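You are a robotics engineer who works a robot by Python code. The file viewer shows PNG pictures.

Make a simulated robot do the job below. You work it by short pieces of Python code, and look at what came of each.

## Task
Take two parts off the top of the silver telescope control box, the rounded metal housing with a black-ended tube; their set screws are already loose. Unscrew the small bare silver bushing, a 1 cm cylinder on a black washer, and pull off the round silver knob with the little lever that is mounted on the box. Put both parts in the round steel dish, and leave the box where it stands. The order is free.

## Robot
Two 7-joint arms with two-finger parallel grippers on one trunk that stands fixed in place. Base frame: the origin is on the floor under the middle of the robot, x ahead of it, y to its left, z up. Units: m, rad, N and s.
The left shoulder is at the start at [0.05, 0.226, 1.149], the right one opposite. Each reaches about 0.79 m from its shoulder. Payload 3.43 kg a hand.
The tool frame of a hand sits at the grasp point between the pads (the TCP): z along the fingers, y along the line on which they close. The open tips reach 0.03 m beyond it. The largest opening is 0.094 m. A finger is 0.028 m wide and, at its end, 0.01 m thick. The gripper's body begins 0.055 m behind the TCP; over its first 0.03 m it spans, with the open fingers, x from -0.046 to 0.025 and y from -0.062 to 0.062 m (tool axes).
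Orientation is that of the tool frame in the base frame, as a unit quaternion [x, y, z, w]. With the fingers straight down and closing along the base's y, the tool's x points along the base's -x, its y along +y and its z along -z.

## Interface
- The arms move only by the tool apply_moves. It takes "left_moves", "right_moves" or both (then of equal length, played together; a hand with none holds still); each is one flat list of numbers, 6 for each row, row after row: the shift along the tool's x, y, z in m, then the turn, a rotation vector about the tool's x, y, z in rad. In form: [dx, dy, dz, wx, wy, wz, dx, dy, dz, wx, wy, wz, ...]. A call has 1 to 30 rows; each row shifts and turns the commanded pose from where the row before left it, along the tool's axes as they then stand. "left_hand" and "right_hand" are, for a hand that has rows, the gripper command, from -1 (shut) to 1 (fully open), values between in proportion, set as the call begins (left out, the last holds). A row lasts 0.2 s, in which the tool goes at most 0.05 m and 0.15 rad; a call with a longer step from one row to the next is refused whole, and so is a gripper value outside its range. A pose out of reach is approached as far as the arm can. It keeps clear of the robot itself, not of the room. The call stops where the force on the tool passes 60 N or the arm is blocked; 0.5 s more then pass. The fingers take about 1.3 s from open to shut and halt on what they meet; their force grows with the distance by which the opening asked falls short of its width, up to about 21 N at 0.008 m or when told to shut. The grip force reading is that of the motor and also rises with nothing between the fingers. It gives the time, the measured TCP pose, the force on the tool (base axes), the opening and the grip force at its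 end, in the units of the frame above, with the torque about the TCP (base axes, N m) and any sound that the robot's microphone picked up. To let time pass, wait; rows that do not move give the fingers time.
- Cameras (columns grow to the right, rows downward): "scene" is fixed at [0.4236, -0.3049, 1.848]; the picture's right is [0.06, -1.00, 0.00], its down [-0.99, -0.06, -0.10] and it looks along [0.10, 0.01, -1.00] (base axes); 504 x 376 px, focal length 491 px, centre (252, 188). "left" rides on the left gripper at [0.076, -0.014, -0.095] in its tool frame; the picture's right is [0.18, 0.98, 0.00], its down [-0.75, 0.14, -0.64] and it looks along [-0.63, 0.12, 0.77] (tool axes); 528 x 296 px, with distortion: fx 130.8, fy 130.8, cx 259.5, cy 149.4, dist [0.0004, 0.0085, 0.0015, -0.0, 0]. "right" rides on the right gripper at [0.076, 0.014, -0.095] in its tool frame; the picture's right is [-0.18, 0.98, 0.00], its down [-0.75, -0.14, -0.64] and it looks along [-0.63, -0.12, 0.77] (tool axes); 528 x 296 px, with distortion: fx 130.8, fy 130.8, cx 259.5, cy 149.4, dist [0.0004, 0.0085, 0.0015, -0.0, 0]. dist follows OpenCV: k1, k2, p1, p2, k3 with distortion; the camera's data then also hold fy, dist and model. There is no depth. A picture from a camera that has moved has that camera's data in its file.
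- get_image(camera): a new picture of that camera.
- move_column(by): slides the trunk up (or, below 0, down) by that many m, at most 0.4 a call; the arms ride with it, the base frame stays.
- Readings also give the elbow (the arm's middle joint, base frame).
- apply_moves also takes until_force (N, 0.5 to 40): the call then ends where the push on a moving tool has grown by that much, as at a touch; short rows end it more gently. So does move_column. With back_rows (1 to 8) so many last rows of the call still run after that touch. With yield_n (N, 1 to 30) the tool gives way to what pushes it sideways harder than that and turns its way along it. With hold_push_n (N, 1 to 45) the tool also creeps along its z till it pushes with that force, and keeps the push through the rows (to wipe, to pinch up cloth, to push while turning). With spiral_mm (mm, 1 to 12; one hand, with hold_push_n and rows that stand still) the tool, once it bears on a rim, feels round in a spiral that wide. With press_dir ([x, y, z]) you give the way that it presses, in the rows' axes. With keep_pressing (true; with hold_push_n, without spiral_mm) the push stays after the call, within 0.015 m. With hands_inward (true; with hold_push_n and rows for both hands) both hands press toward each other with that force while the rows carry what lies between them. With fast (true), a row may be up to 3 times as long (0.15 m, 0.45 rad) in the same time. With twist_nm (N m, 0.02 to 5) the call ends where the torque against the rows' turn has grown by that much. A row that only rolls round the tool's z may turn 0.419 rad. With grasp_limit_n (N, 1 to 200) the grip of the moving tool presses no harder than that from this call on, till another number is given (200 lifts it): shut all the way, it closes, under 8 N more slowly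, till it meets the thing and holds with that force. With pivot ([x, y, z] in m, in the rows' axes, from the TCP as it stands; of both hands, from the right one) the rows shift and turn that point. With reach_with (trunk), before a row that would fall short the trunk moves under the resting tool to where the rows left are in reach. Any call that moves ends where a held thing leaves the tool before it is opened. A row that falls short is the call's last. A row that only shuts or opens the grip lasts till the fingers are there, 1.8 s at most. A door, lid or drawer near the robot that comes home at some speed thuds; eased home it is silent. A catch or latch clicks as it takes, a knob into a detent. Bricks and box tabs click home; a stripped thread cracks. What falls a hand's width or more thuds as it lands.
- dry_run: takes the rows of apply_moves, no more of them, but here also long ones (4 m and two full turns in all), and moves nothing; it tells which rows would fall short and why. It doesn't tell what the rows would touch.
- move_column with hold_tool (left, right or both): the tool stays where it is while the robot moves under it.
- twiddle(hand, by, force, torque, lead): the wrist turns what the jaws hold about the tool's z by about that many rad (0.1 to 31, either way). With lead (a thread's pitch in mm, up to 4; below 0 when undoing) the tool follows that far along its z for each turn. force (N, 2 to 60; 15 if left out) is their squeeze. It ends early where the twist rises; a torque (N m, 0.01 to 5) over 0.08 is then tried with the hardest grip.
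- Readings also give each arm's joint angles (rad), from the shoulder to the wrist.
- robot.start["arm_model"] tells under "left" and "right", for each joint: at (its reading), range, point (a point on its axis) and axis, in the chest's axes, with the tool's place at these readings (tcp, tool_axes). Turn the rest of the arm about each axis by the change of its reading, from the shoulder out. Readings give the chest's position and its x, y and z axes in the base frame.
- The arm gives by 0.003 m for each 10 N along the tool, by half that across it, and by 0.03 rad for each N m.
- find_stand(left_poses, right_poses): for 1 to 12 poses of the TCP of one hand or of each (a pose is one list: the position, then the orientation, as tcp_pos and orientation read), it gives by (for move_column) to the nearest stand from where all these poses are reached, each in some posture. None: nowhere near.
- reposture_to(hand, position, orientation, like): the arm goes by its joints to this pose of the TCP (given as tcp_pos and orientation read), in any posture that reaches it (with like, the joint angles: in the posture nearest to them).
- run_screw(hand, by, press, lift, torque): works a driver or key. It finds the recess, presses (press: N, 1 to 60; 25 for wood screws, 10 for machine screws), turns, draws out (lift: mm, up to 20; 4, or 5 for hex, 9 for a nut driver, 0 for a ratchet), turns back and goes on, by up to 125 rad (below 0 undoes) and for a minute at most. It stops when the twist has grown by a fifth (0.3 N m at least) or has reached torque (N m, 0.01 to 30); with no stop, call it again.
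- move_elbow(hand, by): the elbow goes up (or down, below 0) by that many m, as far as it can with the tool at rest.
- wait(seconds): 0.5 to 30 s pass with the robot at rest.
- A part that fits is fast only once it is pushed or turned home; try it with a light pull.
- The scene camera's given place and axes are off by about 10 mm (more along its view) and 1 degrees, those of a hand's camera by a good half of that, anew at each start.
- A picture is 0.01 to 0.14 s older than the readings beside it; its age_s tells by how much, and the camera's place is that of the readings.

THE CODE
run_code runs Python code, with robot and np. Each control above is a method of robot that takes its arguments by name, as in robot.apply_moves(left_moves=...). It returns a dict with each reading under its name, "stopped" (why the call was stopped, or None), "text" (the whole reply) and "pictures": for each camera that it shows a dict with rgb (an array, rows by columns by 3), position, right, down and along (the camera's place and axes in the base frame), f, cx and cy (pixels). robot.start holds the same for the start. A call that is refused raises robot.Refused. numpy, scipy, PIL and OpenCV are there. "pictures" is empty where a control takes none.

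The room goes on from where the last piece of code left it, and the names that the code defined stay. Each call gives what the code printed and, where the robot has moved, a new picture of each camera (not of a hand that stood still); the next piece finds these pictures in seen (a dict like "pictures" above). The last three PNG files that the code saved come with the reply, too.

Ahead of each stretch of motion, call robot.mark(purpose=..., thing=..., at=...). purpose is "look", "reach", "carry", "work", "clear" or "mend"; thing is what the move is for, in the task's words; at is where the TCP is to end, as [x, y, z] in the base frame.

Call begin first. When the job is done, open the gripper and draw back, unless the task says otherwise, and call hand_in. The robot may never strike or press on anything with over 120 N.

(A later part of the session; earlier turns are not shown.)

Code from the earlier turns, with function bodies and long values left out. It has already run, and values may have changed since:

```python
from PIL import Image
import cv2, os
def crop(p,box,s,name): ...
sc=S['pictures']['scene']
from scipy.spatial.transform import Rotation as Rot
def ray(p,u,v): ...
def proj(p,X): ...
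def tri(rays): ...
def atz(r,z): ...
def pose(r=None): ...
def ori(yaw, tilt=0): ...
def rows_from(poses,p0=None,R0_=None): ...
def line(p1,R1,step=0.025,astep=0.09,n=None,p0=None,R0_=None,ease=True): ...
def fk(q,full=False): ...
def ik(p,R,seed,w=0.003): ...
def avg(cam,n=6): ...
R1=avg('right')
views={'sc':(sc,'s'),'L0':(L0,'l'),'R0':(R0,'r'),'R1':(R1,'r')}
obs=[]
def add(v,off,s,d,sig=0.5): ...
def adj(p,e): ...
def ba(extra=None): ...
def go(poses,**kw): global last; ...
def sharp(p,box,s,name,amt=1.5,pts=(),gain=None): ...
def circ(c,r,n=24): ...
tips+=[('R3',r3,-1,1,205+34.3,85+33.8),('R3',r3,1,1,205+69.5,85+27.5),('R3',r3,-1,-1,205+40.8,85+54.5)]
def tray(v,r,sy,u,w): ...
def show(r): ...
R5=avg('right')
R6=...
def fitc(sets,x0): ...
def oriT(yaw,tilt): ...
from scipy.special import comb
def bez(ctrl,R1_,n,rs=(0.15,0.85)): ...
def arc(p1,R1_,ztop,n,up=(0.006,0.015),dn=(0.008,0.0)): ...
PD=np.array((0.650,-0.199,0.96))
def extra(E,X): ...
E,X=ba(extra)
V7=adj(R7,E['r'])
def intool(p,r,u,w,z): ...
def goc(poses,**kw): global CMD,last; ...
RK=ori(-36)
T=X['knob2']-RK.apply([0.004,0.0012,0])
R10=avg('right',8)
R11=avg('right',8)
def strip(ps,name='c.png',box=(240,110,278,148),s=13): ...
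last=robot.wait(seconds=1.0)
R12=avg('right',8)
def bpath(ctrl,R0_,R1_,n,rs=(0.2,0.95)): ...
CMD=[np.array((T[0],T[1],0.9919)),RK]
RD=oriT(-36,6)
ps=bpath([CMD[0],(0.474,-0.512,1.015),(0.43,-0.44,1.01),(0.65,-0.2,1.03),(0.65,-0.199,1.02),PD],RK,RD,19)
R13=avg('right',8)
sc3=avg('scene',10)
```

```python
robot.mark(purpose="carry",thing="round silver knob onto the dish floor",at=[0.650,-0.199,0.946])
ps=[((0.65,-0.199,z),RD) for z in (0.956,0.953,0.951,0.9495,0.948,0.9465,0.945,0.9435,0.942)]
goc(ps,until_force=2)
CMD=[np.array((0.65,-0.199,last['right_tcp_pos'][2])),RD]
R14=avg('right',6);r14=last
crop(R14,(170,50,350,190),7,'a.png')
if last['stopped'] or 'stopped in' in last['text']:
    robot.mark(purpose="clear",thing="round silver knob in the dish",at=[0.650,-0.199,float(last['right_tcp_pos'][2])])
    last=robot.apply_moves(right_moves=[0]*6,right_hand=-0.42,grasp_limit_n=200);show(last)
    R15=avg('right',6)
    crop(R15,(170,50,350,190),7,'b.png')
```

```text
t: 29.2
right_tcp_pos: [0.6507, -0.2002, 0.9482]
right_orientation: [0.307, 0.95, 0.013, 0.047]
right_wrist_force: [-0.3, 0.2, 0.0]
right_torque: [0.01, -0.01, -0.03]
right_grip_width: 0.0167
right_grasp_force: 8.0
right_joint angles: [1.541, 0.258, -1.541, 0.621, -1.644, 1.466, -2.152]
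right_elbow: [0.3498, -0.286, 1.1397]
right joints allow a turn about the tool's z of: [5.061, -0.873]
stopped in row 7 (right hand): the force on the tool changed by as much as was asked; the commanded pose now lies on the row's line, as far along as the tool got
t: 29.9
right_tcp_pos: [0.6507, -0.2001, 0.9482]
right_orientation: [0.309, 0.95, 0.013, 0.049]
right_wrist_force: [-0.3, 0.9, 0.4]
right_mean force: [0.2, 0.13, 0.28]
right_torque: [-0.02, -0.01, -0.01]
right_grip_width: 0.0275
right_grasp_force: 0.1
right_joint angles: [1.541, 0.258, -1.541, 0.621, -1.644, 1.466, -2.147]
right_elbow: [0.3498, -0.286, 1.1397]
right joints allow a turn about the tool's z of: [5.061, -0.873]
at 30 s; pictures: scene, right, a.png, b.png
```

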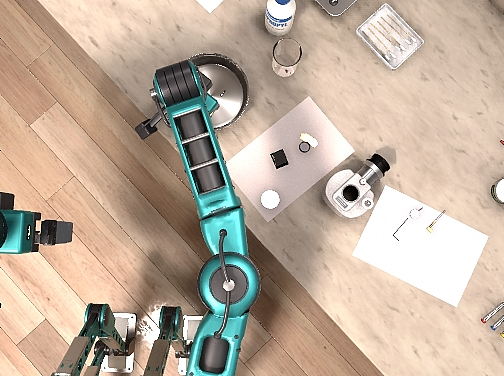

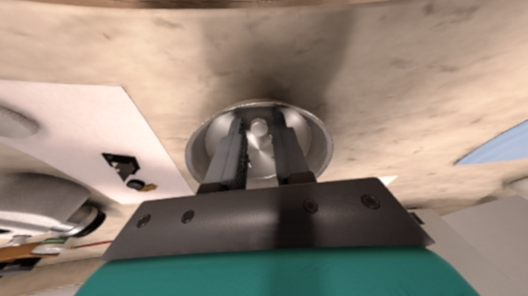

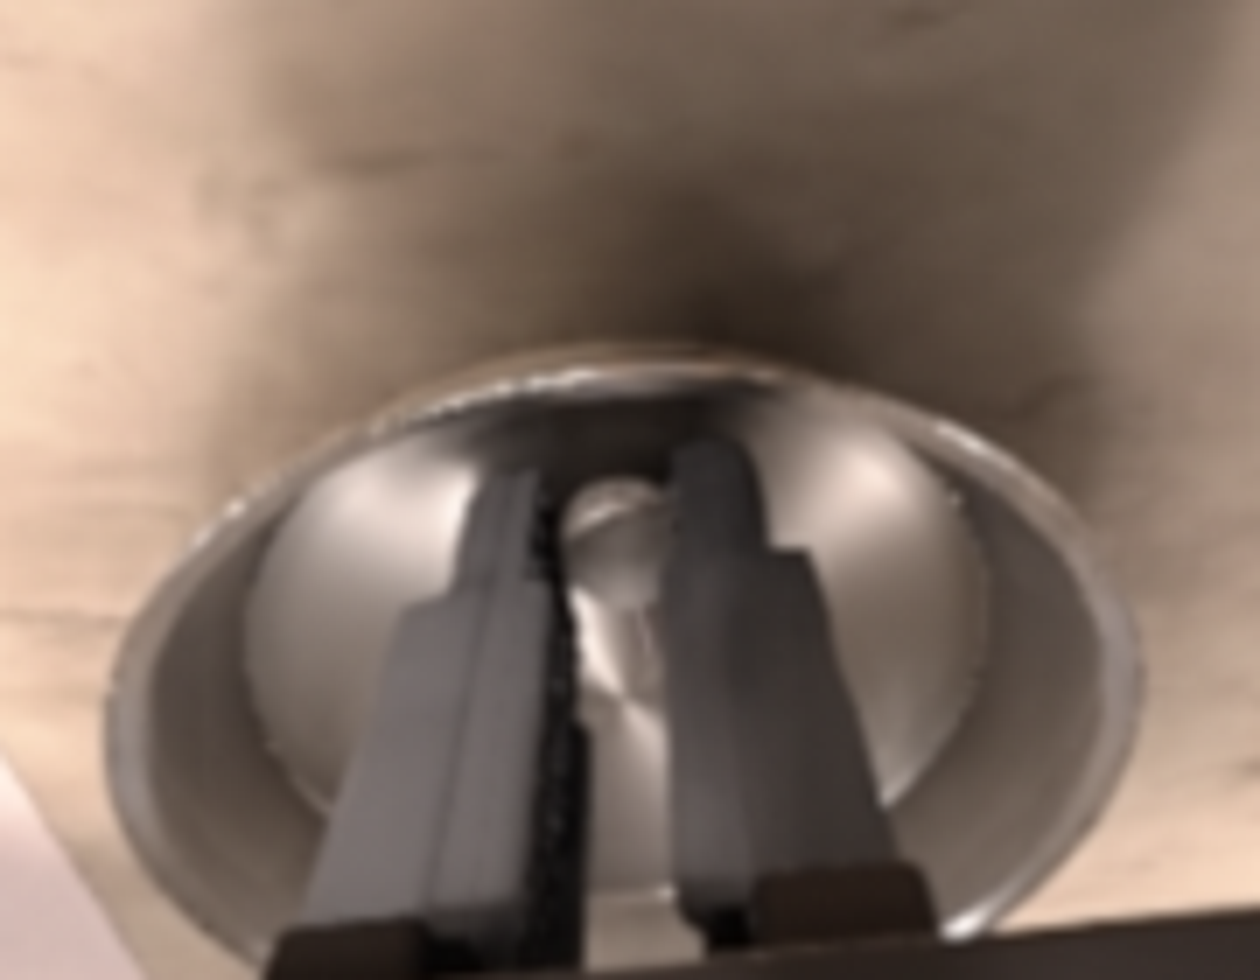

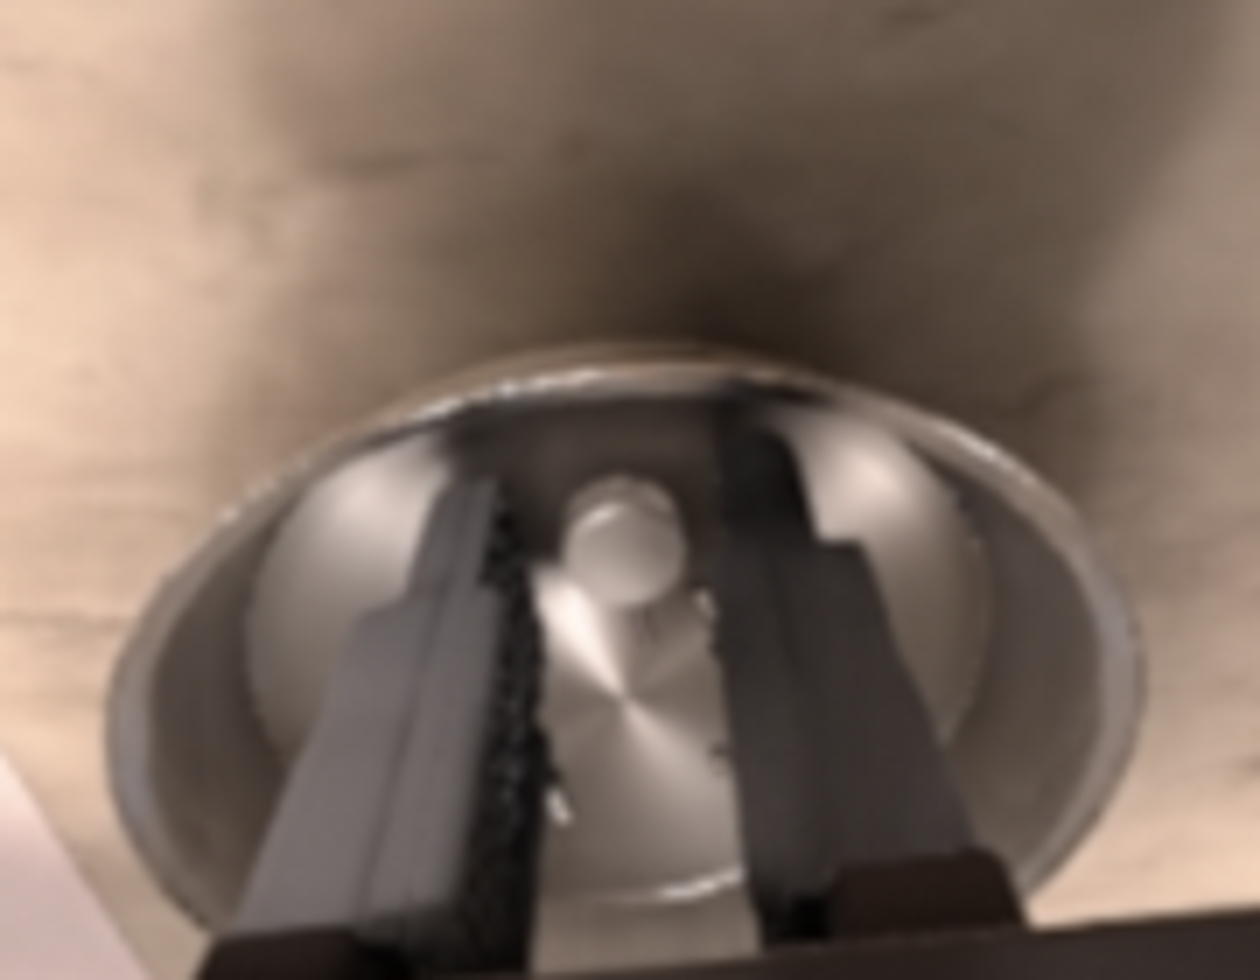

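```python
SC=adj(sc,E['s'])
o,d=ray(V7,168+744/17,90+877/17);print(tri([(o-[0.001,0.0006,0],d),ray(SC,364.5,182.7),ray(adj(R1,E['r']),180+658/8,90+405/8)]))
B=atz(ray(SC,363.5,181.5),0.965);print(B)
TB=B-RK.apply([0.004,0.0012,0]);print(TB)
RB=ori(-136);PB=np.array((TB[0],TB[1],1.003))
n=17
ps=bpath([CMD[0],(0.65,-0.199,1.03),(0.65,-0.2,1.04),(PB[0],PB[1]+0.02,1.04),PB],RD,RB,n)
w=np.array([0,0,.3,.7]+[1]*11+[.7,.3]);a=np.cumsum(w)/w.sum();rv=(RD.inv()*RB).as_rotvec()
ps=[(p,RD*Rot.from_rotvec(rv*s)) for (p,_),s in zip(ps,a)]
rr=np.array(rows_from(ps,*CMD)).reshape(-1,6);print(np.linalg.norm(rr[:,:3],axis=1).max(),np.linalg.norm(rr[:,3:],axis=1).max())
for p,_ in ps: print(p,round(np.linalg.norm(p[:2]-[0.676,-0.227]),3))
t=robot.dry_run(right_moves=rows_from(ps,*CMD))['text'];print(t)
if 'every row' in t:
    robot.mark(purpose="reach",thing="small silver bushing on the control box",at=[float(TB[0]),float(TB[1]),0.9835])
    goc(ps)
    R16=avg('right',8);r16=last
    sharp(R16,(215,80,315,165),12,'a.png',amt=1.0)
    crop(R16,(0,0,528,220),3,'c.png')
    crop(avg('scene',6),(160,45,260,145),9,'b.png')
```

```text
(array([ 0.515 , -0.5133,  0.9669]), [0.0014724107802152706, 0.0008750375668696922, 0.002281839417920893])
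[ 0.5171 -0.5111  0.965 ]
[ 0.5196 -0.5144  0.965 ]
0.034985594351638394 0.13443292751595895
[ 0.65   -0.199   0.9522] 0.038
[ 0.6499 -0.1992  0.9634] 0.038
[ 0.6492 -0.2008  0.9808] 0.037
[ 0.6455 -0.2094  1.0014] 0.035
[ 0.6366 -0.2299  1.0164] 0.04
[ 0.6248 -0.257   1.0246] 0.059
[ 0.6118 -0.287   1.0289] 0.088
[ 0.5982 -0.3186  1.0309] 0.12
[ 0.5844 -0.3508  1.0313] 0.154
[ 0.5709 -0.3825  1.0304] 0.188
[ 0.5582 -0.413   1.0284] 0.22
[ 0.5465 -0.4411  1.0255] 0.25
[ 0.5364 -0.4661  1.0218] 0.277
[ 0.5283 -0.487   1.0171] 0.299
[ 0.5227 -0.5027  1.0118] 0.315
[ 0.52   -0.5119  1.0061] 0.325
[ 0.5196 -0.5144  1.003 ] 0.327
every row is in reach
t: 33.7
right_tcp_pos: [0.5187, -0.515, 1.0022]
right_orientation: [0.927, 0.374, -0.001, 0.001]
right_wrist_force: [-0.1, -0.3, -0.3]
right_torque: [0.02, 0.02, 0.01]
right_grip_width: 0.0275
right_grasp_force: 0.1
right_joint angles: [1.627, 1.007, -1.496, 0.932, -1.623, 1.688, -0.845]
right_elbow: [0.2299, -0.4719, 1.1599]
right joints allow a turn about the tool's z of: [3.84, -2.094]
at 34 s; pictures: scene, right, a.png, c.png, b.png
```

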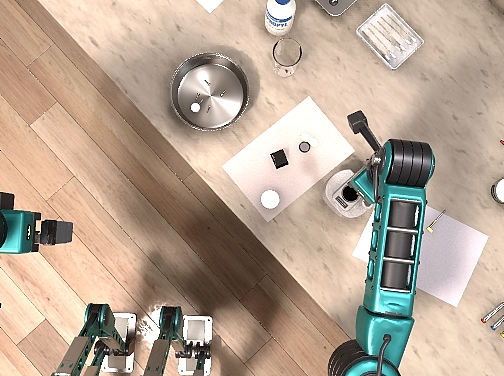

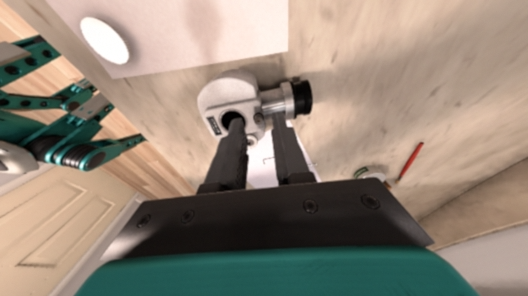

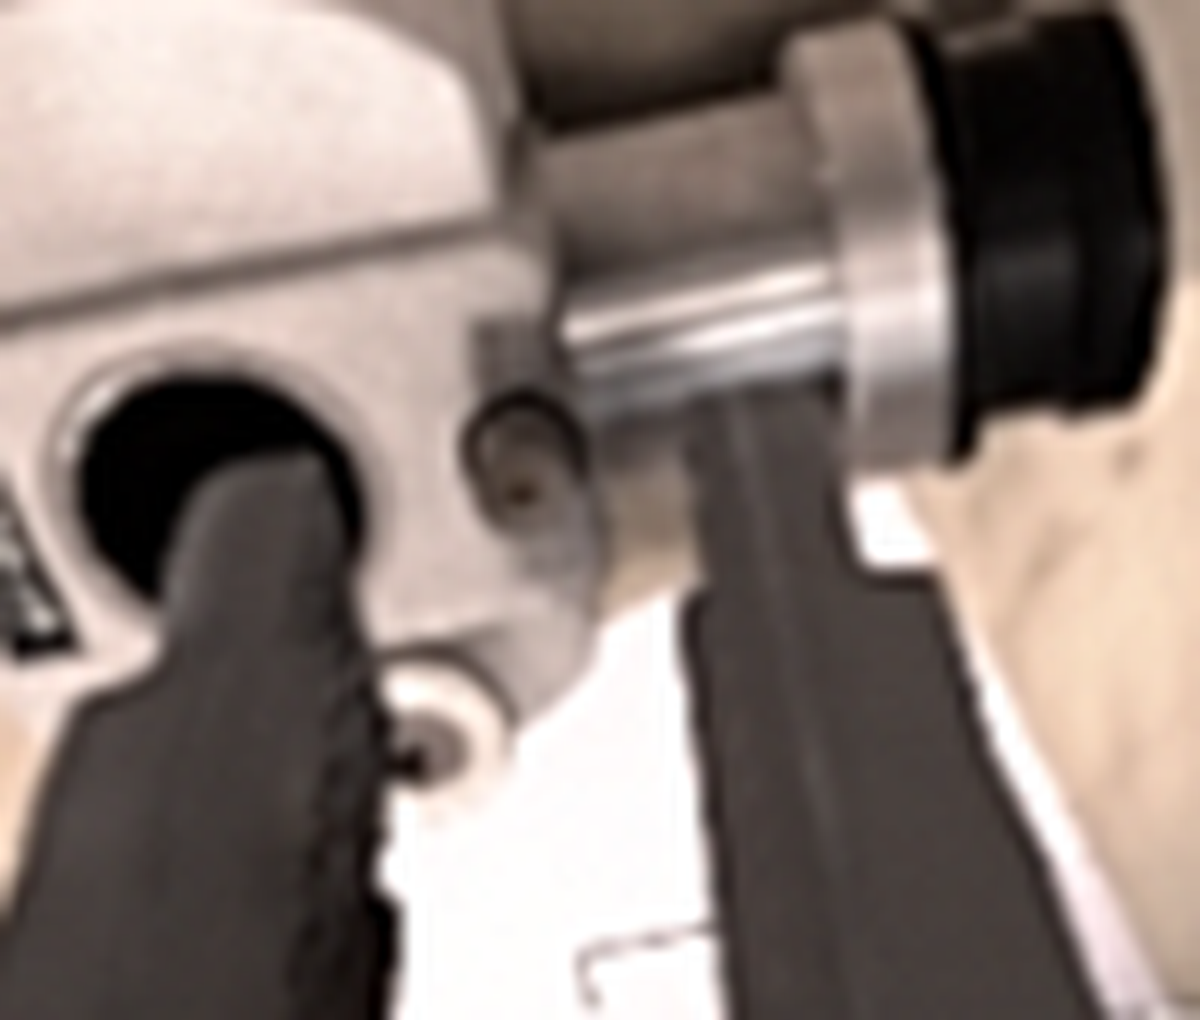

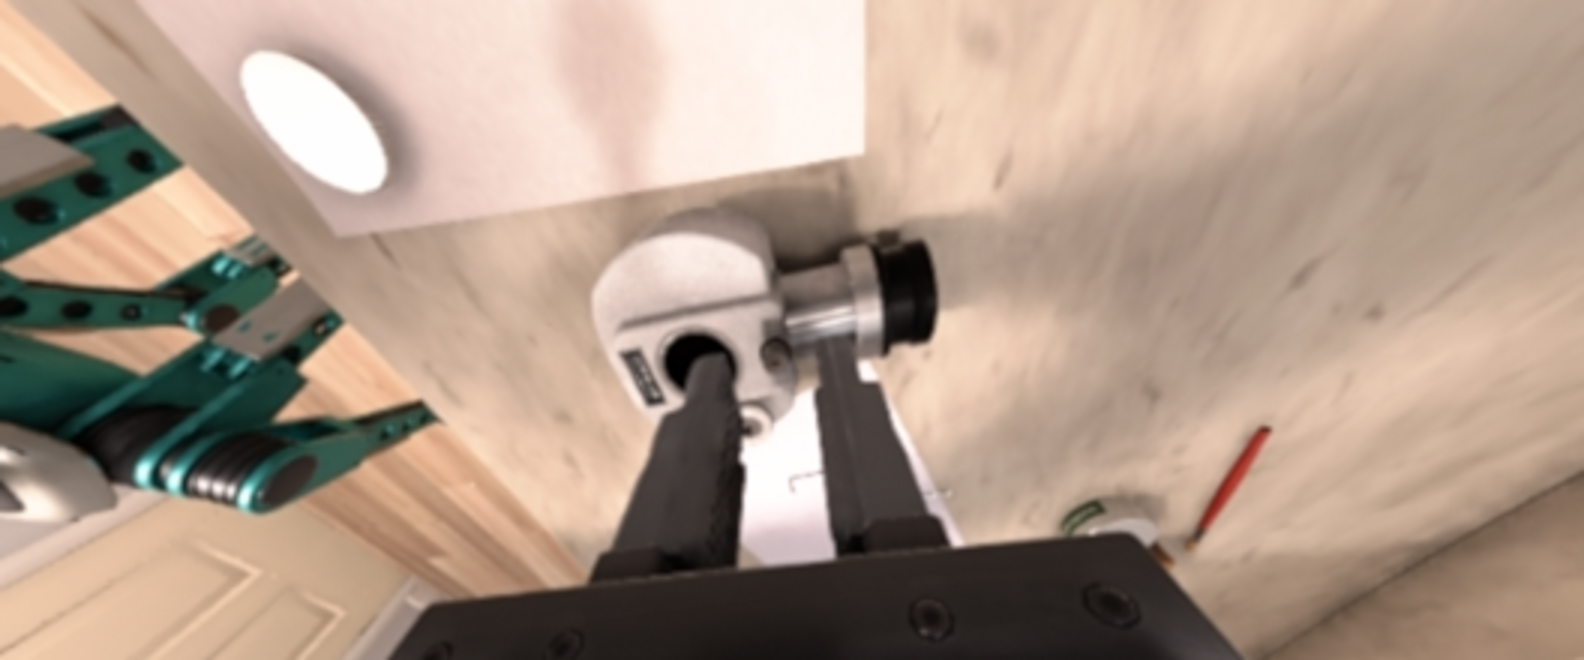

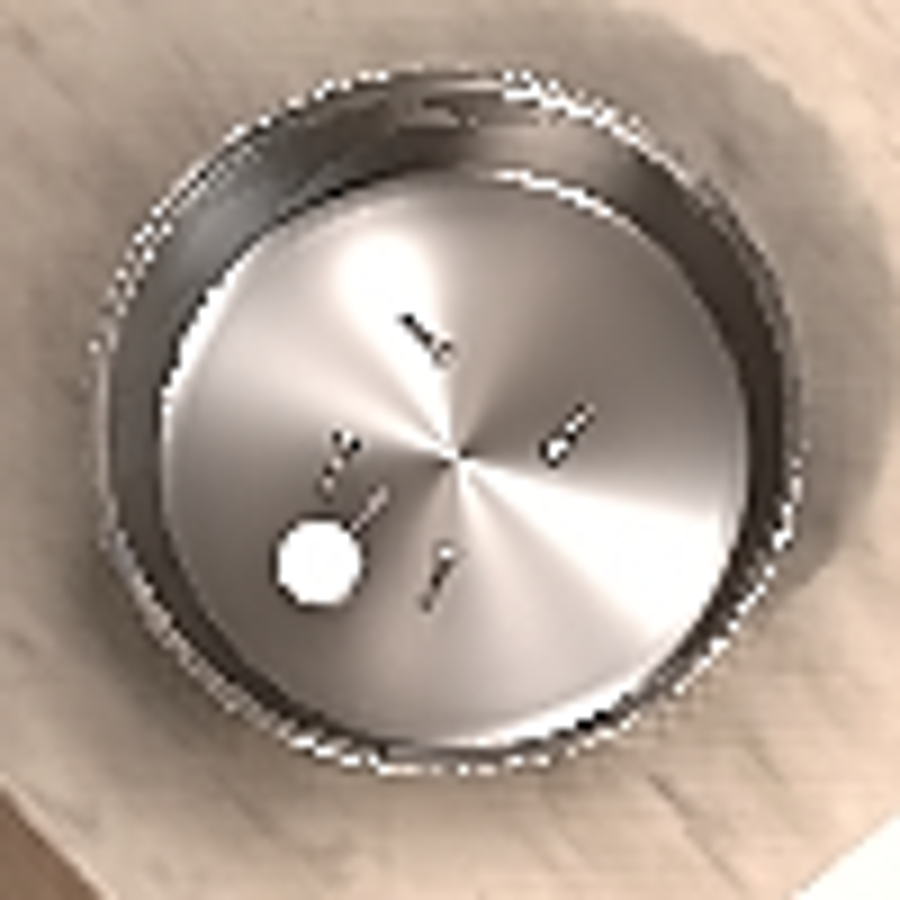

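```python
for z in (0.965,0.967): print(intool(R16,r16,258.5,121.0,1.0022-z))
print('washer',intool(R16,r16,215+525/12,80+450/12,1.0022-0.958))
Eold={k:v.copy() for k,v in E.items()};Xold=dict(X)
views['R16']=(R16,'r');views['sc3']=(sc3,'s');views['R13']=(R13,'r')
obs=[o for o in obs if o[1]!='bush2']
add('R16',(0,0),3,dict(tA1=(335,238),tA2=(864,153),disc=(320,125)))
add('R16',(215,80),12,dict(bush3=(522,492),hole3=(218,492)))
add('sc3',(310,140),10,dict(bush3=(535,415),hole3=(407,532)))
obs=[o for o in obs if not(o[0]=='R16' and o[1]=='disc')]
def extra2(E,X):
    out=extra(E,X)+[(X['hole3'][2]-X['hole'][2])/0.0005]
    return out
E,X=ba(extra2)
for v,r,sy,sx,u,w in tips: print(v,sy,sx,intool(views[v][0],r,u,w,0.9818-X['hole'][2]))
print(intool(R16,r16,258.5,121.0,1.0022-X['bush3'][2]))
```

```text
[ 0.0046 -0.0021  0.0372]
[ 0.0056 -0.0019  0.0352]
washer [ 0.0051 -0.0018  0.0442]
{'s': array([-0.0004,  0.0062,  0.0008, -0.0083,  0.0123,  0.0179]), 'l': array([ 0.0048, -0.0014, -0.0058,  0.0035, -0.005 , -0.0037]), 'r': array([-0.0002,  0.0014,  0.0094, -0.0141,  0.0066, -0.0063])} sd r [0.0005 0.002  0.0023 0.002  0.0014 0.0018] table 0.9051253624533072 0.0032212314767728896
Lab1 [ 0.4671 -0.4823  0.9558] [0.0005 0.0006 0.0032]
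Lab2 [ 0.4852 -0.4635  0.9559] [0.0005 0.0006 0.0032]
Lab3 [ 0.4915 -0.4699  0.9557] [0.0006 0.0006 0.0032]
Lab4 [ 0.4735 -0.4884  0.9558] [0.0005 0.0006 0.0032]
bush [ 0.5171 -0.5149  0.9629] [0.0008 0.001  0.0034]
bush3 [ 0.5192 -0.512   0.9634] [0.0008 0.0008 0.0037]
disc [ 0.482  -0.346   0.9134] [0.0008 0.0007 0.0035]
dish [ 0.6773 -0.2236  0.9166] [0.0015 0.0013 0.0034]
hole [ 0.4945 -0.4919  0.9558] [0.0006 0.0006 0.0031]
hole2 [ 0.4953 -0.4915  0.9558] [0.0006 0.0007 0.0032]
hole3 [ 0.4987 -0.4904  0.9555] [0.0007 0.0006 0.0032]
knob [ 0.4774 -0.524   0.9619] [0.001  0.001  0.0039]
knob2 [ 0.4789 -0.5126  0.9622] [0.0006 0.001  0.0035]
lab1 [ 0.4664 -0.4828  0.9558] [0.0005 0.0005 0.0032]
lab2 [ 0.4843 -0.4644  0.9558] [0.0006 0.0005 0.0032]
lab3 [ 0.4903 -0.4704  0.9557] [0.0006 0.0005 0.0032]
lab4 [ 0.4725 -0.4884  0.9558] [0.0006 0.0005 0.0032]
label [ 0.4783 -0.4759  0.9558] [0.0006 0.0006 0.0032]
tA1 [ 0.4388 -0.3436  0.9053] [0.0006 0.0006 0.0032]
tA2 [ 0.585  -0.508   0.9051] [0.0005 0.0005 0.0032]
tA3 [ 0.6899 -0.4145  0.9052] [0.0011 0.0007 0.0032]
tA4 [ 0.5428 -0.2511  0.9051] [0.0009 0.0009 0.0032]
tB1 [ 0.3839 -0.5071  0.9051] [0.0005 0.0005 0.0032]
tB2 [ 0.2943 -0.7076  0.9051] [0.0007 0.0009 0.0032]
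tB3 [ 0.4312 -0.7688  0.9051] [0.0006 0.0011 0.0032]
tB4 [ 0.521  -0.5688  0.9051] [0.0006 0.0006 0.0032]
tC [ 0.849  -0.2135  0.905 ] [0.002  0.0014 0.0032]
rms 0.6349918242584995 [('L0', 'tA1', array([ 0.3, -1.6])), ('R0', 'tA2', array([-1.7, -0.2])), ('R0', 'dish', array([-0.7, -1.9])), ('R1', 'bush', array([ 0.6, -1.8])), ('R2', 'tB1', array([0.5, 1.6])), ('R2', 'hole', array([-0.1,  1.6]))]
R1 -1 1 [ 0.0154 -0.0456  0.026 ]
R1 1 1 [0.0154 0.0504 0.026 ]
R1 -1 -1 [-0.0111 -0.0457  0.026 ]
R2 -1 1 [ 0.0149 -0.0219  0.026 ]
R2 1 1 [0.0156 0.0239 0.026 ]
R2 -1 -1 [-0.0105 -0.0215  0.026 ]
R3 -1 1 [ 0.0132 -0.0152  0.026 ]
R3 1 1 [0.0136 0.0184 0.026 ]
R3 -1 -1 [-0.0117 -0.015   0.026 ]
[ 0.0025 -0.0018  0.0388]
at 34 s; pictures: none, as the robot has not moved
```

```python
TB=np.array((0.5185,-0.512,0.9838))
robot.mark(purpose="reach",thing="small silver bushing on the control box",at=[float(a) for a in TB])
ps=[((0.519,-0.513,0.998),RB),((TB[0],TB[1],0.9935),RB)]+[((TB[0],TB[1],z),RB) for z in (0.989,0.9855,0.9838)]
goc(ps,right_hand=-0.55,until_force=3)
R17=avg('right',8);r17=last
sharp(R17,(215,85,315,170),12,'a.png',amt=1.0,gain=(0,1.3))
```

```text
t: 34.9
right_tcp_pos: [0.5179, -0.5111, 0.9841]
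right_orientation: [0.927, 0.374, -0.001, 0.001]
right_wrist_force: [0.2, -0.7, -0.1]
right_torque: [-0.01, 0.02, 0.03]
right_grip_width: 0.0214
right_grasp_force: 0.1
right_joint angles: [1.587, 1.018, -1.497, 0.96, -1.618, 1.648, -0.829]
right_elbow: [0.2264, -0.4738, 1.1521]
right joints allow a turn about the tool's z of: [3.84, -2.094]
at 35 s; pictures: scene, right, a.png
```

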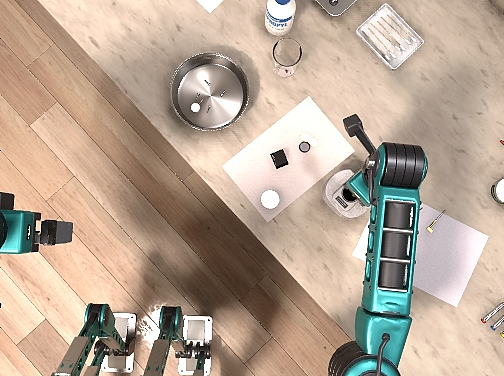

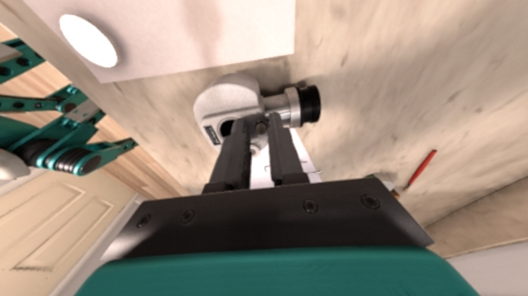

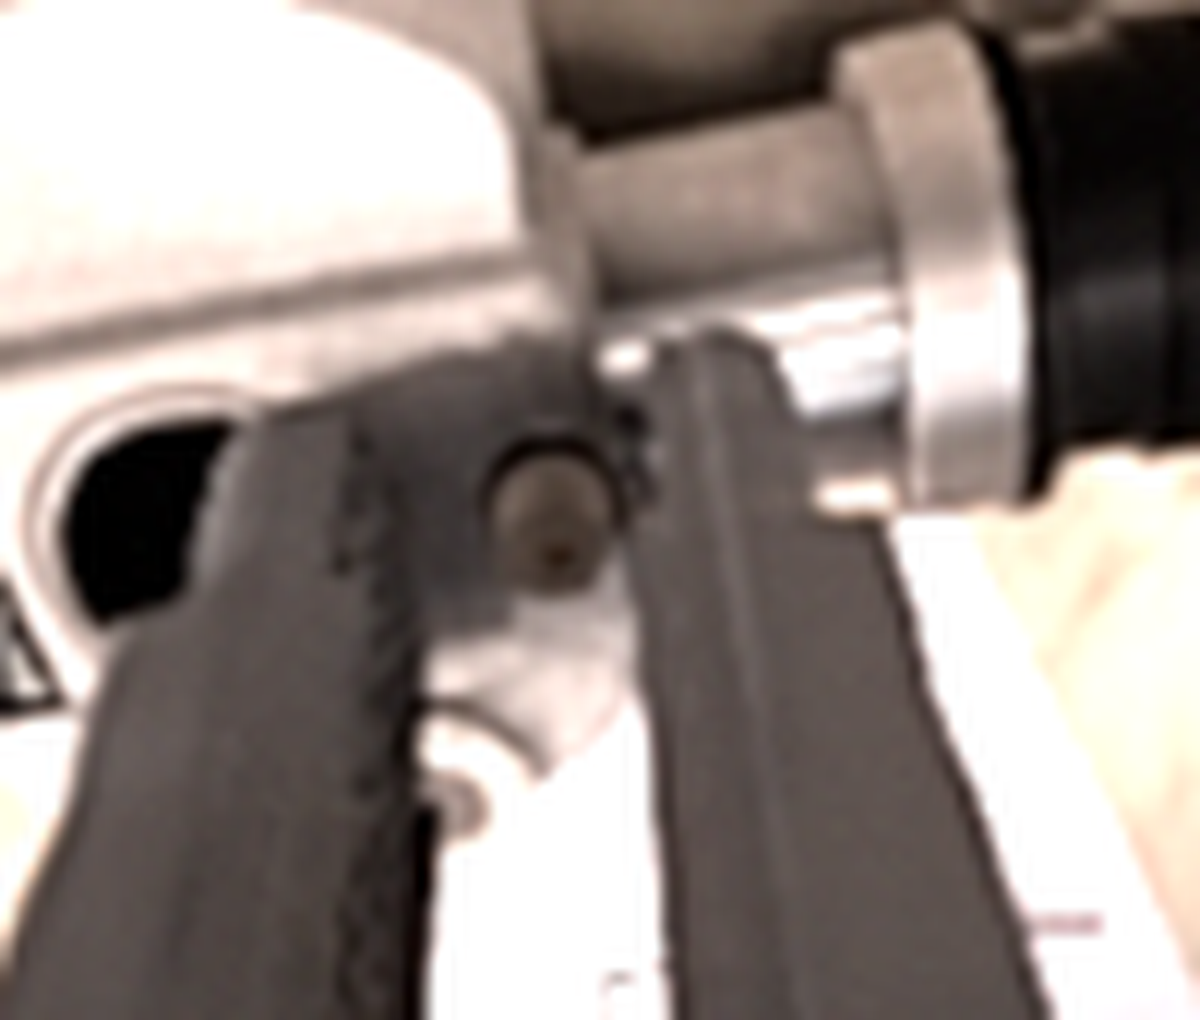

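```python
print(intool(R17,r17,261.5,131.3,0.9841-0.9634))
robot.mark(purpose="work",thing="small silver bushing, grip to unscrew",at=[0.5197,-0.5133,0.9832])
last=robot.apply_moves(right_moves=[0.0002,0.0017,0.0006,0,0,0]+[0]*12,right_hand=-1,grasp_limit_n=11);show(last)
R18=avg('right',8);r18=last
sharp(R18,(215,85,315,170),12,'a.png',amt=1.0,gain=(0,1.3))
```

```text
[-0.0005  0.0022  0.0207]
t: 35.9
right_tcp_pos: [0.5192, -0.5138, 0.9843]
right_orientation: [0.928, 0.373, -0.001, 0.001]
right_wrist_force: [0.1, 0.1, 0.3]
right_mean force: [0.35, -0.03, -0.05]
right_torque: [0.03, 0.01, -0.03]
right_grip_width: 0.0092
right_grasp_force: 13.6
right_joint angles: [1.585, 1.011, -1.497, 0.944, -1.618, 1.646, -0.836]
right_elbow: [0.2282, -0.4737, 1.1526]
right joints allow a turn about the tool's z of: [3.84, -2.094]
at 36 s; pictures: scene, right, a.png
```

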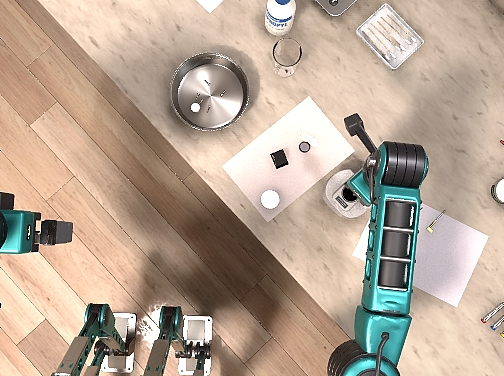

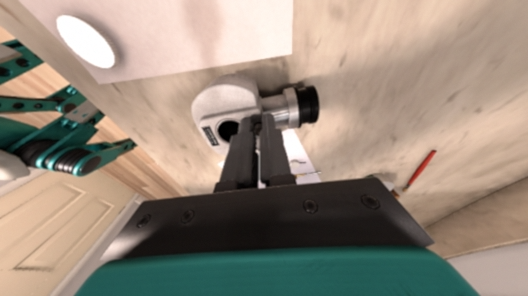

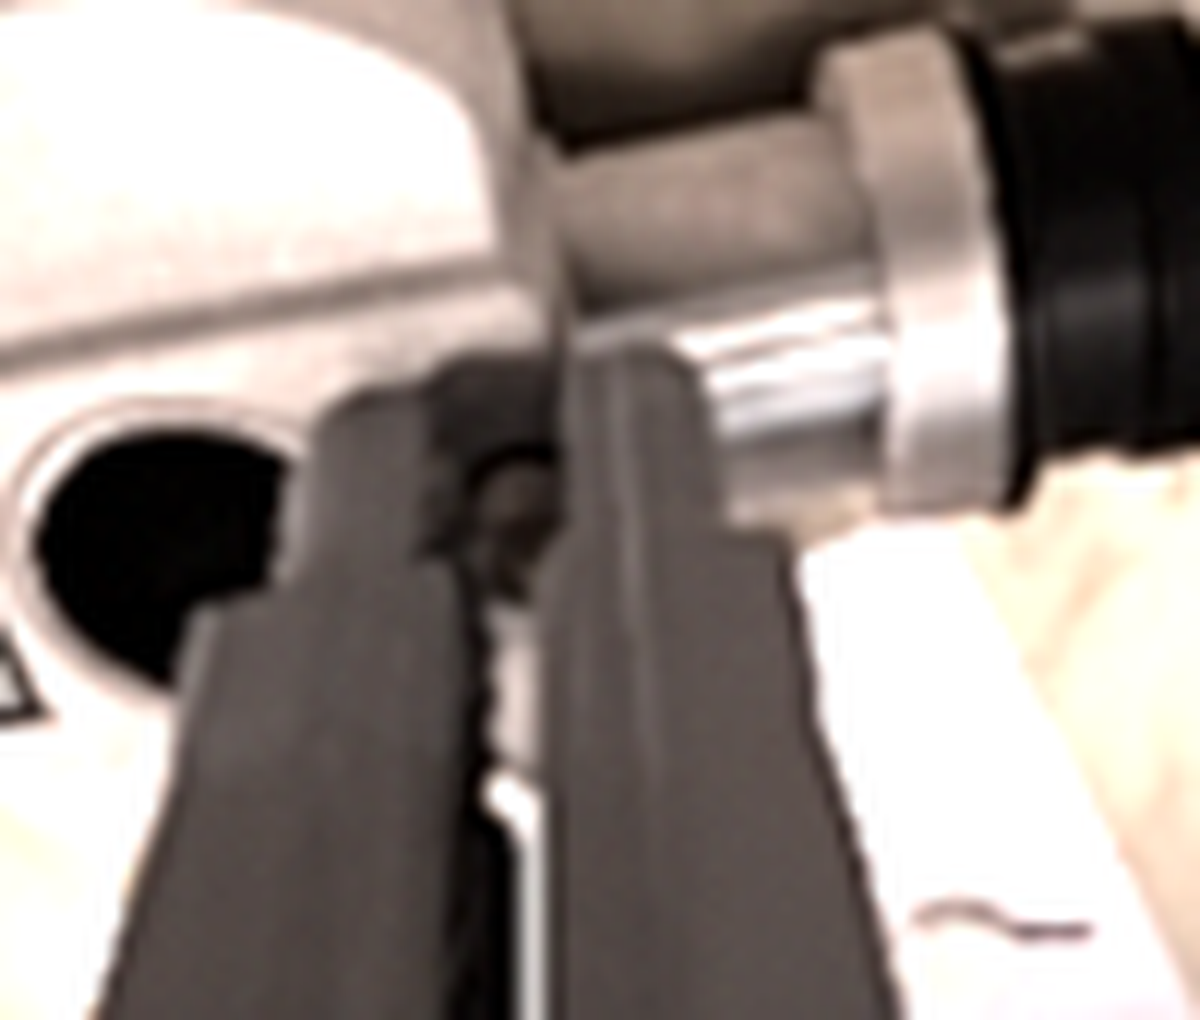

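```python
robot.mark(purpose="work",thing="small silver bushing, unscrew",at=[0.5195,-0.5135,0.985])
scA=avg('scene',4)
last=robot.apply_moves(right_moves=[0,0,0,0,0,-0.2]*2,twist_nm=0.15);show(last)
R19=avg('right',6);r19=last;scB=avg('scene',4)
def topview(p,c,z=0.9558,ctr=(0.51,-0.505),half=0.09,n=600):
    V=adj(p,E[c]);g=np.linspace(half,-half,n);xx,yy=np.meshgrid(ctr[0]+g,ctr[1]+g,indexing='ij')
    uv=proj(V,np.c_[xx.ravel(),yy.ravel(),np.full(n*n,z)]).reshape(n,n,2).astype(np.float32)-0.5
    return cv2.remap(p['rgb'],uv[...,0],uv[...,1],cv2.INTER_CUBIC)
Image.fromarray(np.vstack([np.hstack([topview(R18,'r'),topview(R19,'r')]),np.hstack([topview(scA,'s'),topview(scB,'s')])])).save('a.png')
```

```text
t: 36.7
right_tcp_pos: [0.5191, -0.5136, 0.9843]
right_orientation: [0.834, 0.552, -0.001, 0.001]
right_wrist_force: [0.6, 0.3, -0.7]
right_torque: [-0.03, -0.01, 0.0]
right_grip_width: 0.0091
right_grasp_force: 14.1
right_joint angles: [1.581, 1.012, -1.492, 0.948, -1.621, 1.646, -1.237]
right_elbow: [0.2293, -0.4718, 1.1499]
right joints allow a turn about the tool's z of: [4.189, -1.745]
at 37 s; pictures: scene, right, a.png
```

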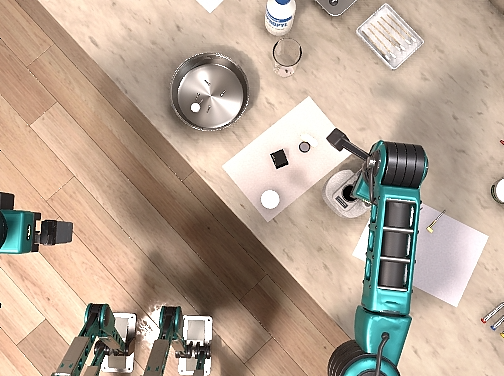

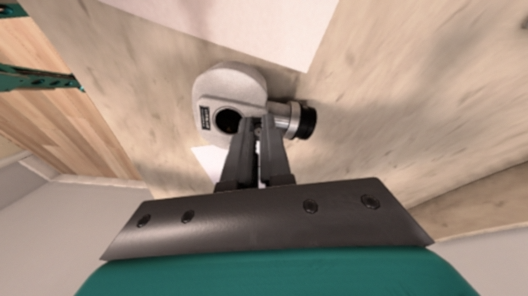

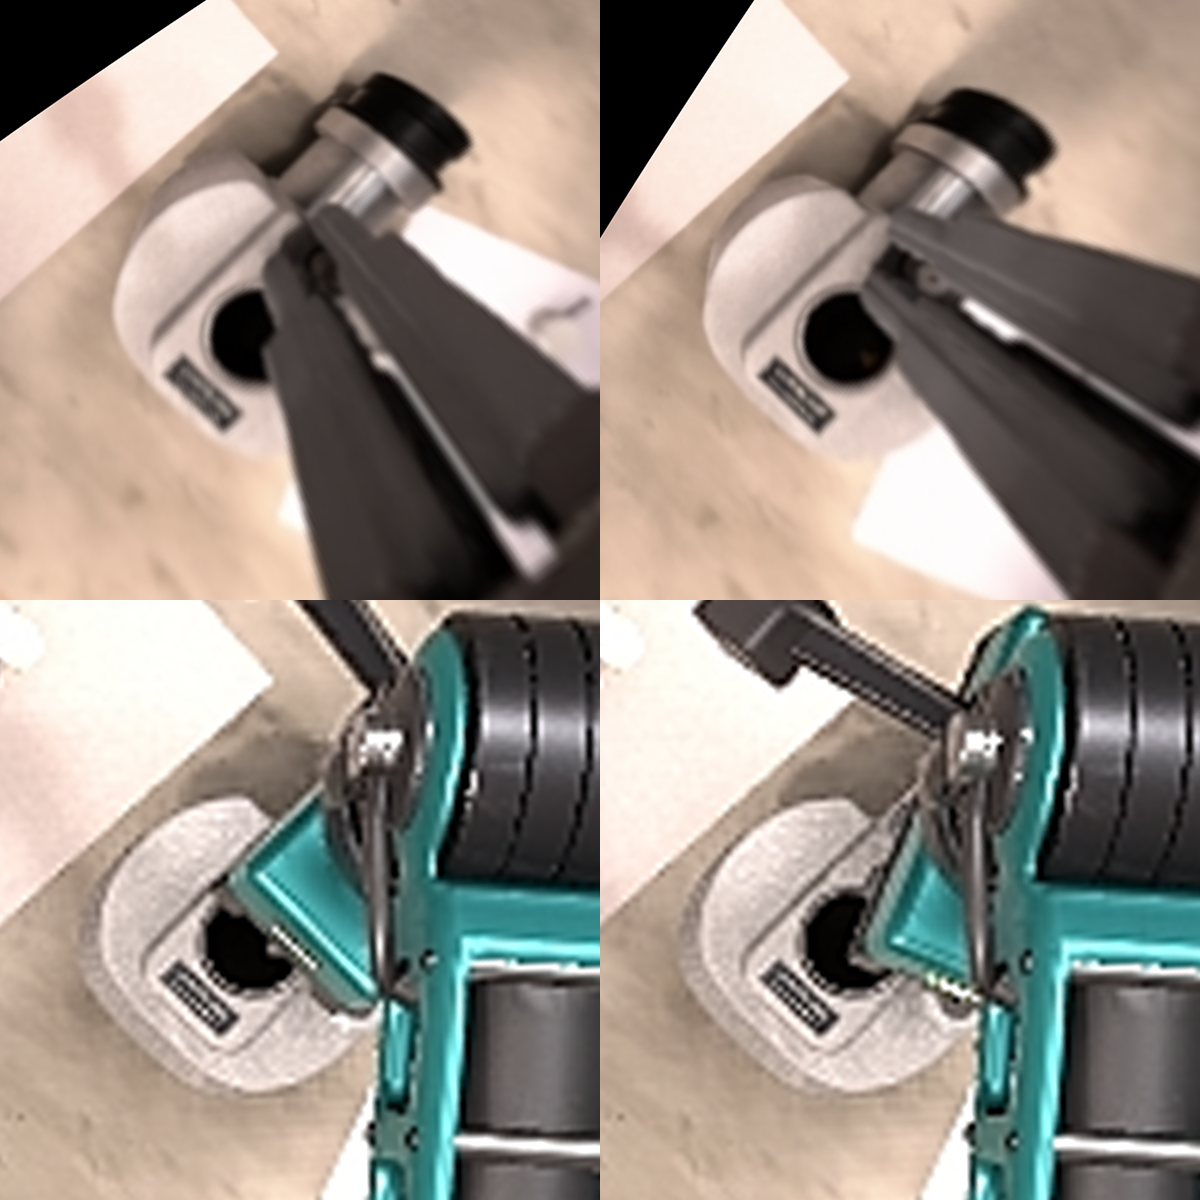

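```python
robot.mark(purpose="work",thing="small silver bushing, unscrew",at=[0.5195,-0.5135,0.986])
last=robot.twiddle(hand="right",by=-6.3,force=12,lead=-0.4);show(last)
R20=avg('right',6);r20=last;scC=avg('scene',4)
Image.fromarray(np.vstack([np.hstack([topview(R19,'r'),topview(R20,'r')]),np.hstack([topview(scB,'s'),topview(scC,'s')])])).save('a.png')
sharp(R20,(215,85,315,170),12,'b.png',amt=1.0,gain=(0,1.3))
```

```text
t: 57.1
right_tcp_pos: [0.52, -0.5145, 0.9853]
right_orientation: [0.827, 0.562, 0.0, 0.003]
right_wrist_force: [-0.5, 0.6, 0.6]
right_mean force: [-0.02, -0.24, -0.81]
right_torque: [0.02, 0.0, 0.0]
right_grip_width: 0.0163
right_grasp_force: 0.0
right_joint angles: [1.491, 1.002, -1.309, 0.941, -1.726, 1.7, -1.271]
right_elbow: [0.2342, -0.4704, 1.1388]
fingers rolled: -6.301
strokes: 3
at 57 s; pictures: scene, right, a.png, b.png
```

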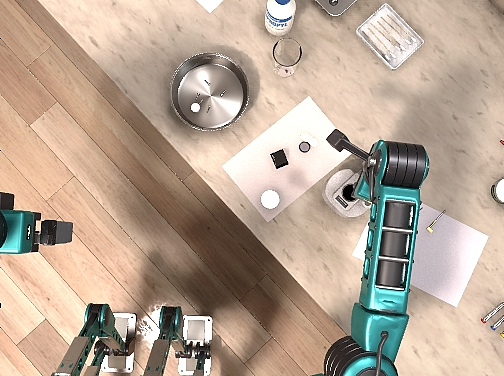

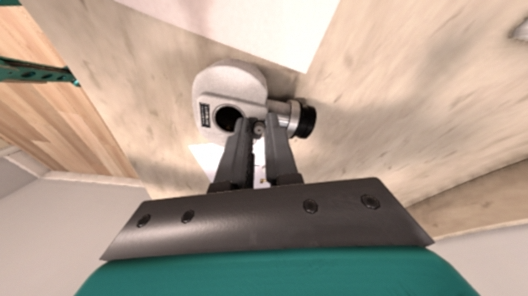

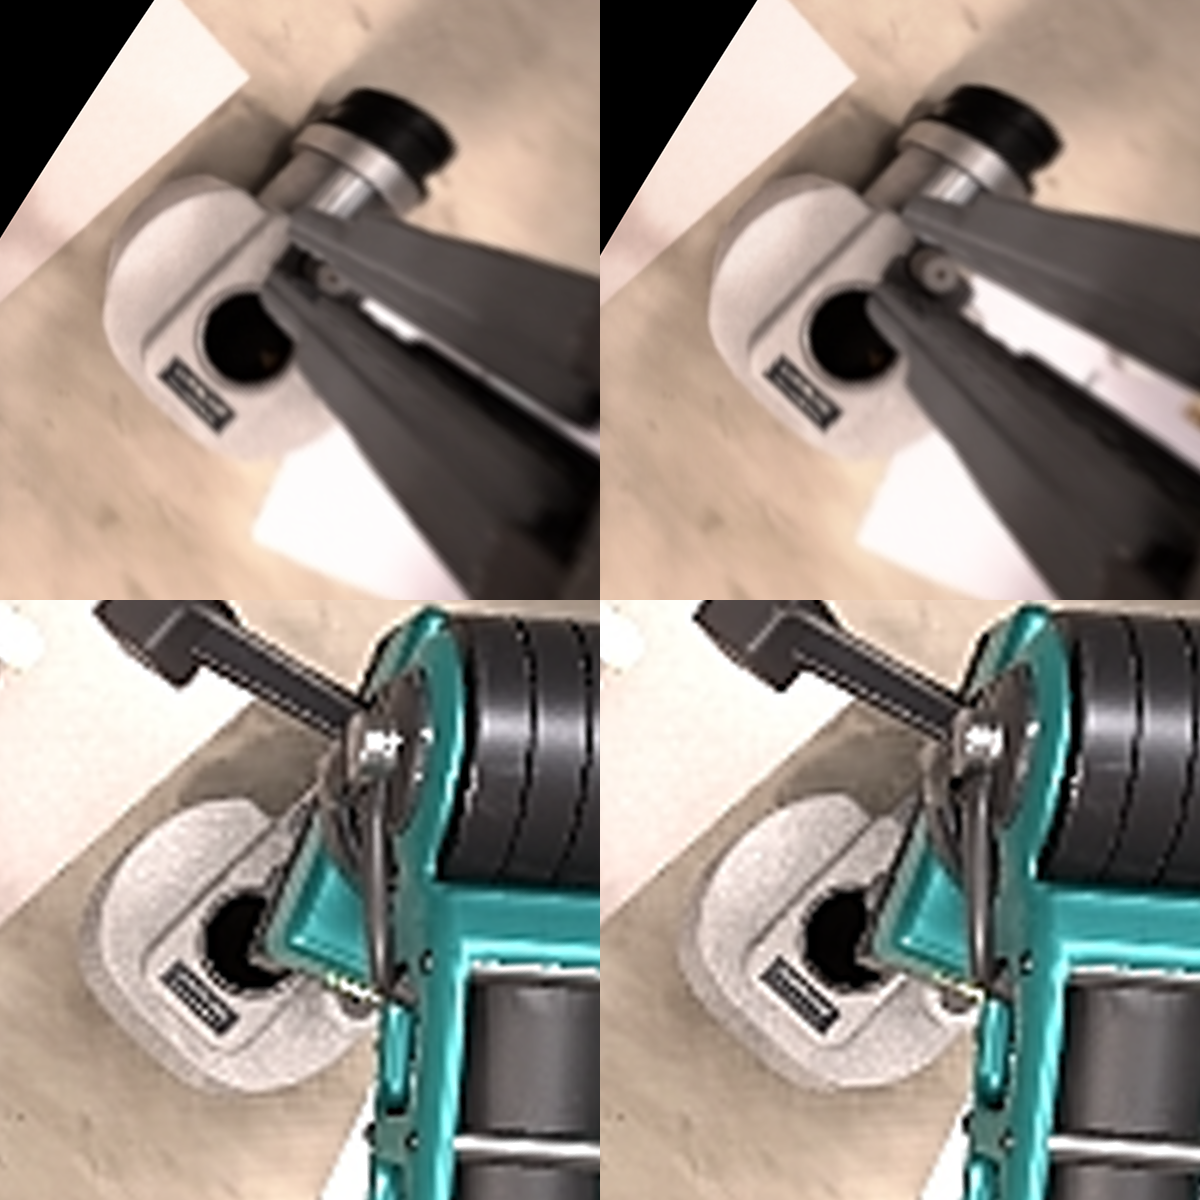

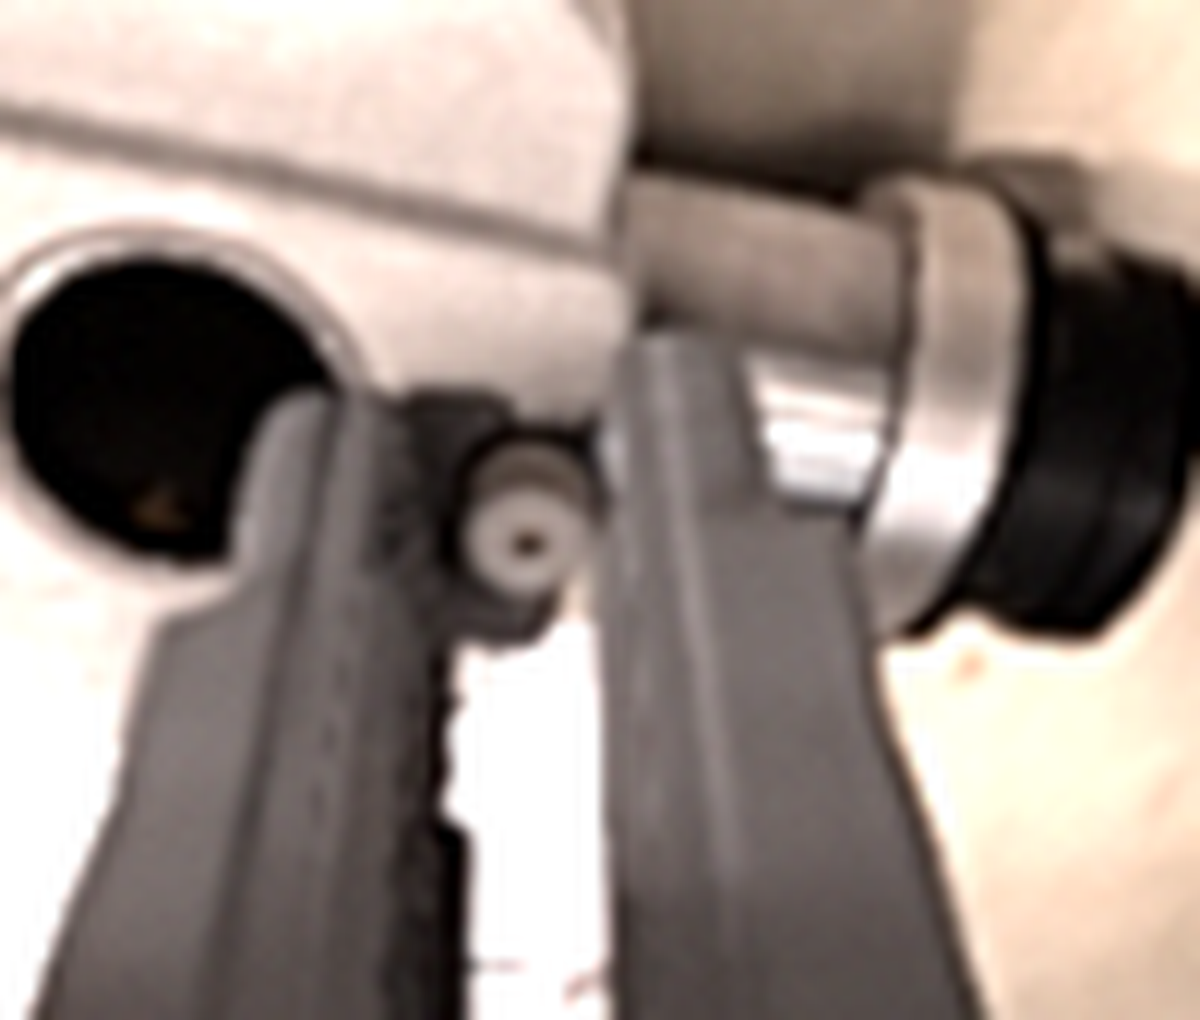

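```python
robot.mark(purpose="work",thing="small silver bushing, unscrew",at=[0.52,-0.514,0.986])
last=robot.apply_moves(right_moves=[0,0,0.0013,0,0,0]);show(last)
last=robot.twiddle(hand="right",by=-15.7,force=12,lead=-0.4);show(last)
R21=avg('right',6);r21=last;scD=avg('scene',4)
Image.fromarray(np.vstack([np.hstack([topview(R20,'r'),topview(R21,'r')]),np.hstack([topview(scC,'s'),topview(scD,'s')])])).save('a.png')
sharp(R21,(215,85,315,170),12,'b.png',amt=1.0,gain=(0,1.3))
```

```text
t: 57.5
right_tcp_pos: [0.5195, -0.5144, 0.9842]
right_orientation: [0.827, 0.562, -0.001, 0.003]
right_wrist_force: [0.6, 0.5, -0.6]
right_torque: [-0.04, 0.0, 0.02]
right_grip_width: 0.0163
right_grasp_force: 0.1
right_joint angles: [1.489, 1.002, -1.309, 0.941, -1.726, 1.698, -1.271]
right_elbow: [0.2286, -0.4731, 1.1396]
right joints allow a turn about the tool's z of: [4.189, -1.745]
t: 106.2
right_tcp_pos: [0.5188, -0.5154, 0.9868]
right_orientation: [0.828, 0.56, 0.001, 0.002]
right_wrist_force: [-0.3, 0.3, 1.2]
right_mean force: [0.48, -0.39, -1.08]
right_torque: [0.0, -0.04, 0.02]
right_grip_width: 0.0161
right_grasp_force: 0.0
right_joint angles: [1.415, 0.995, -1.155, 0.948, -1.81, 1.744, -1.276]
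right_elbow: [0.2333, -0.4711, 1.1283]
fingers rolled: -15.708
strokes: 6
at 106 s; pictures: scene, a.png, b.png
```

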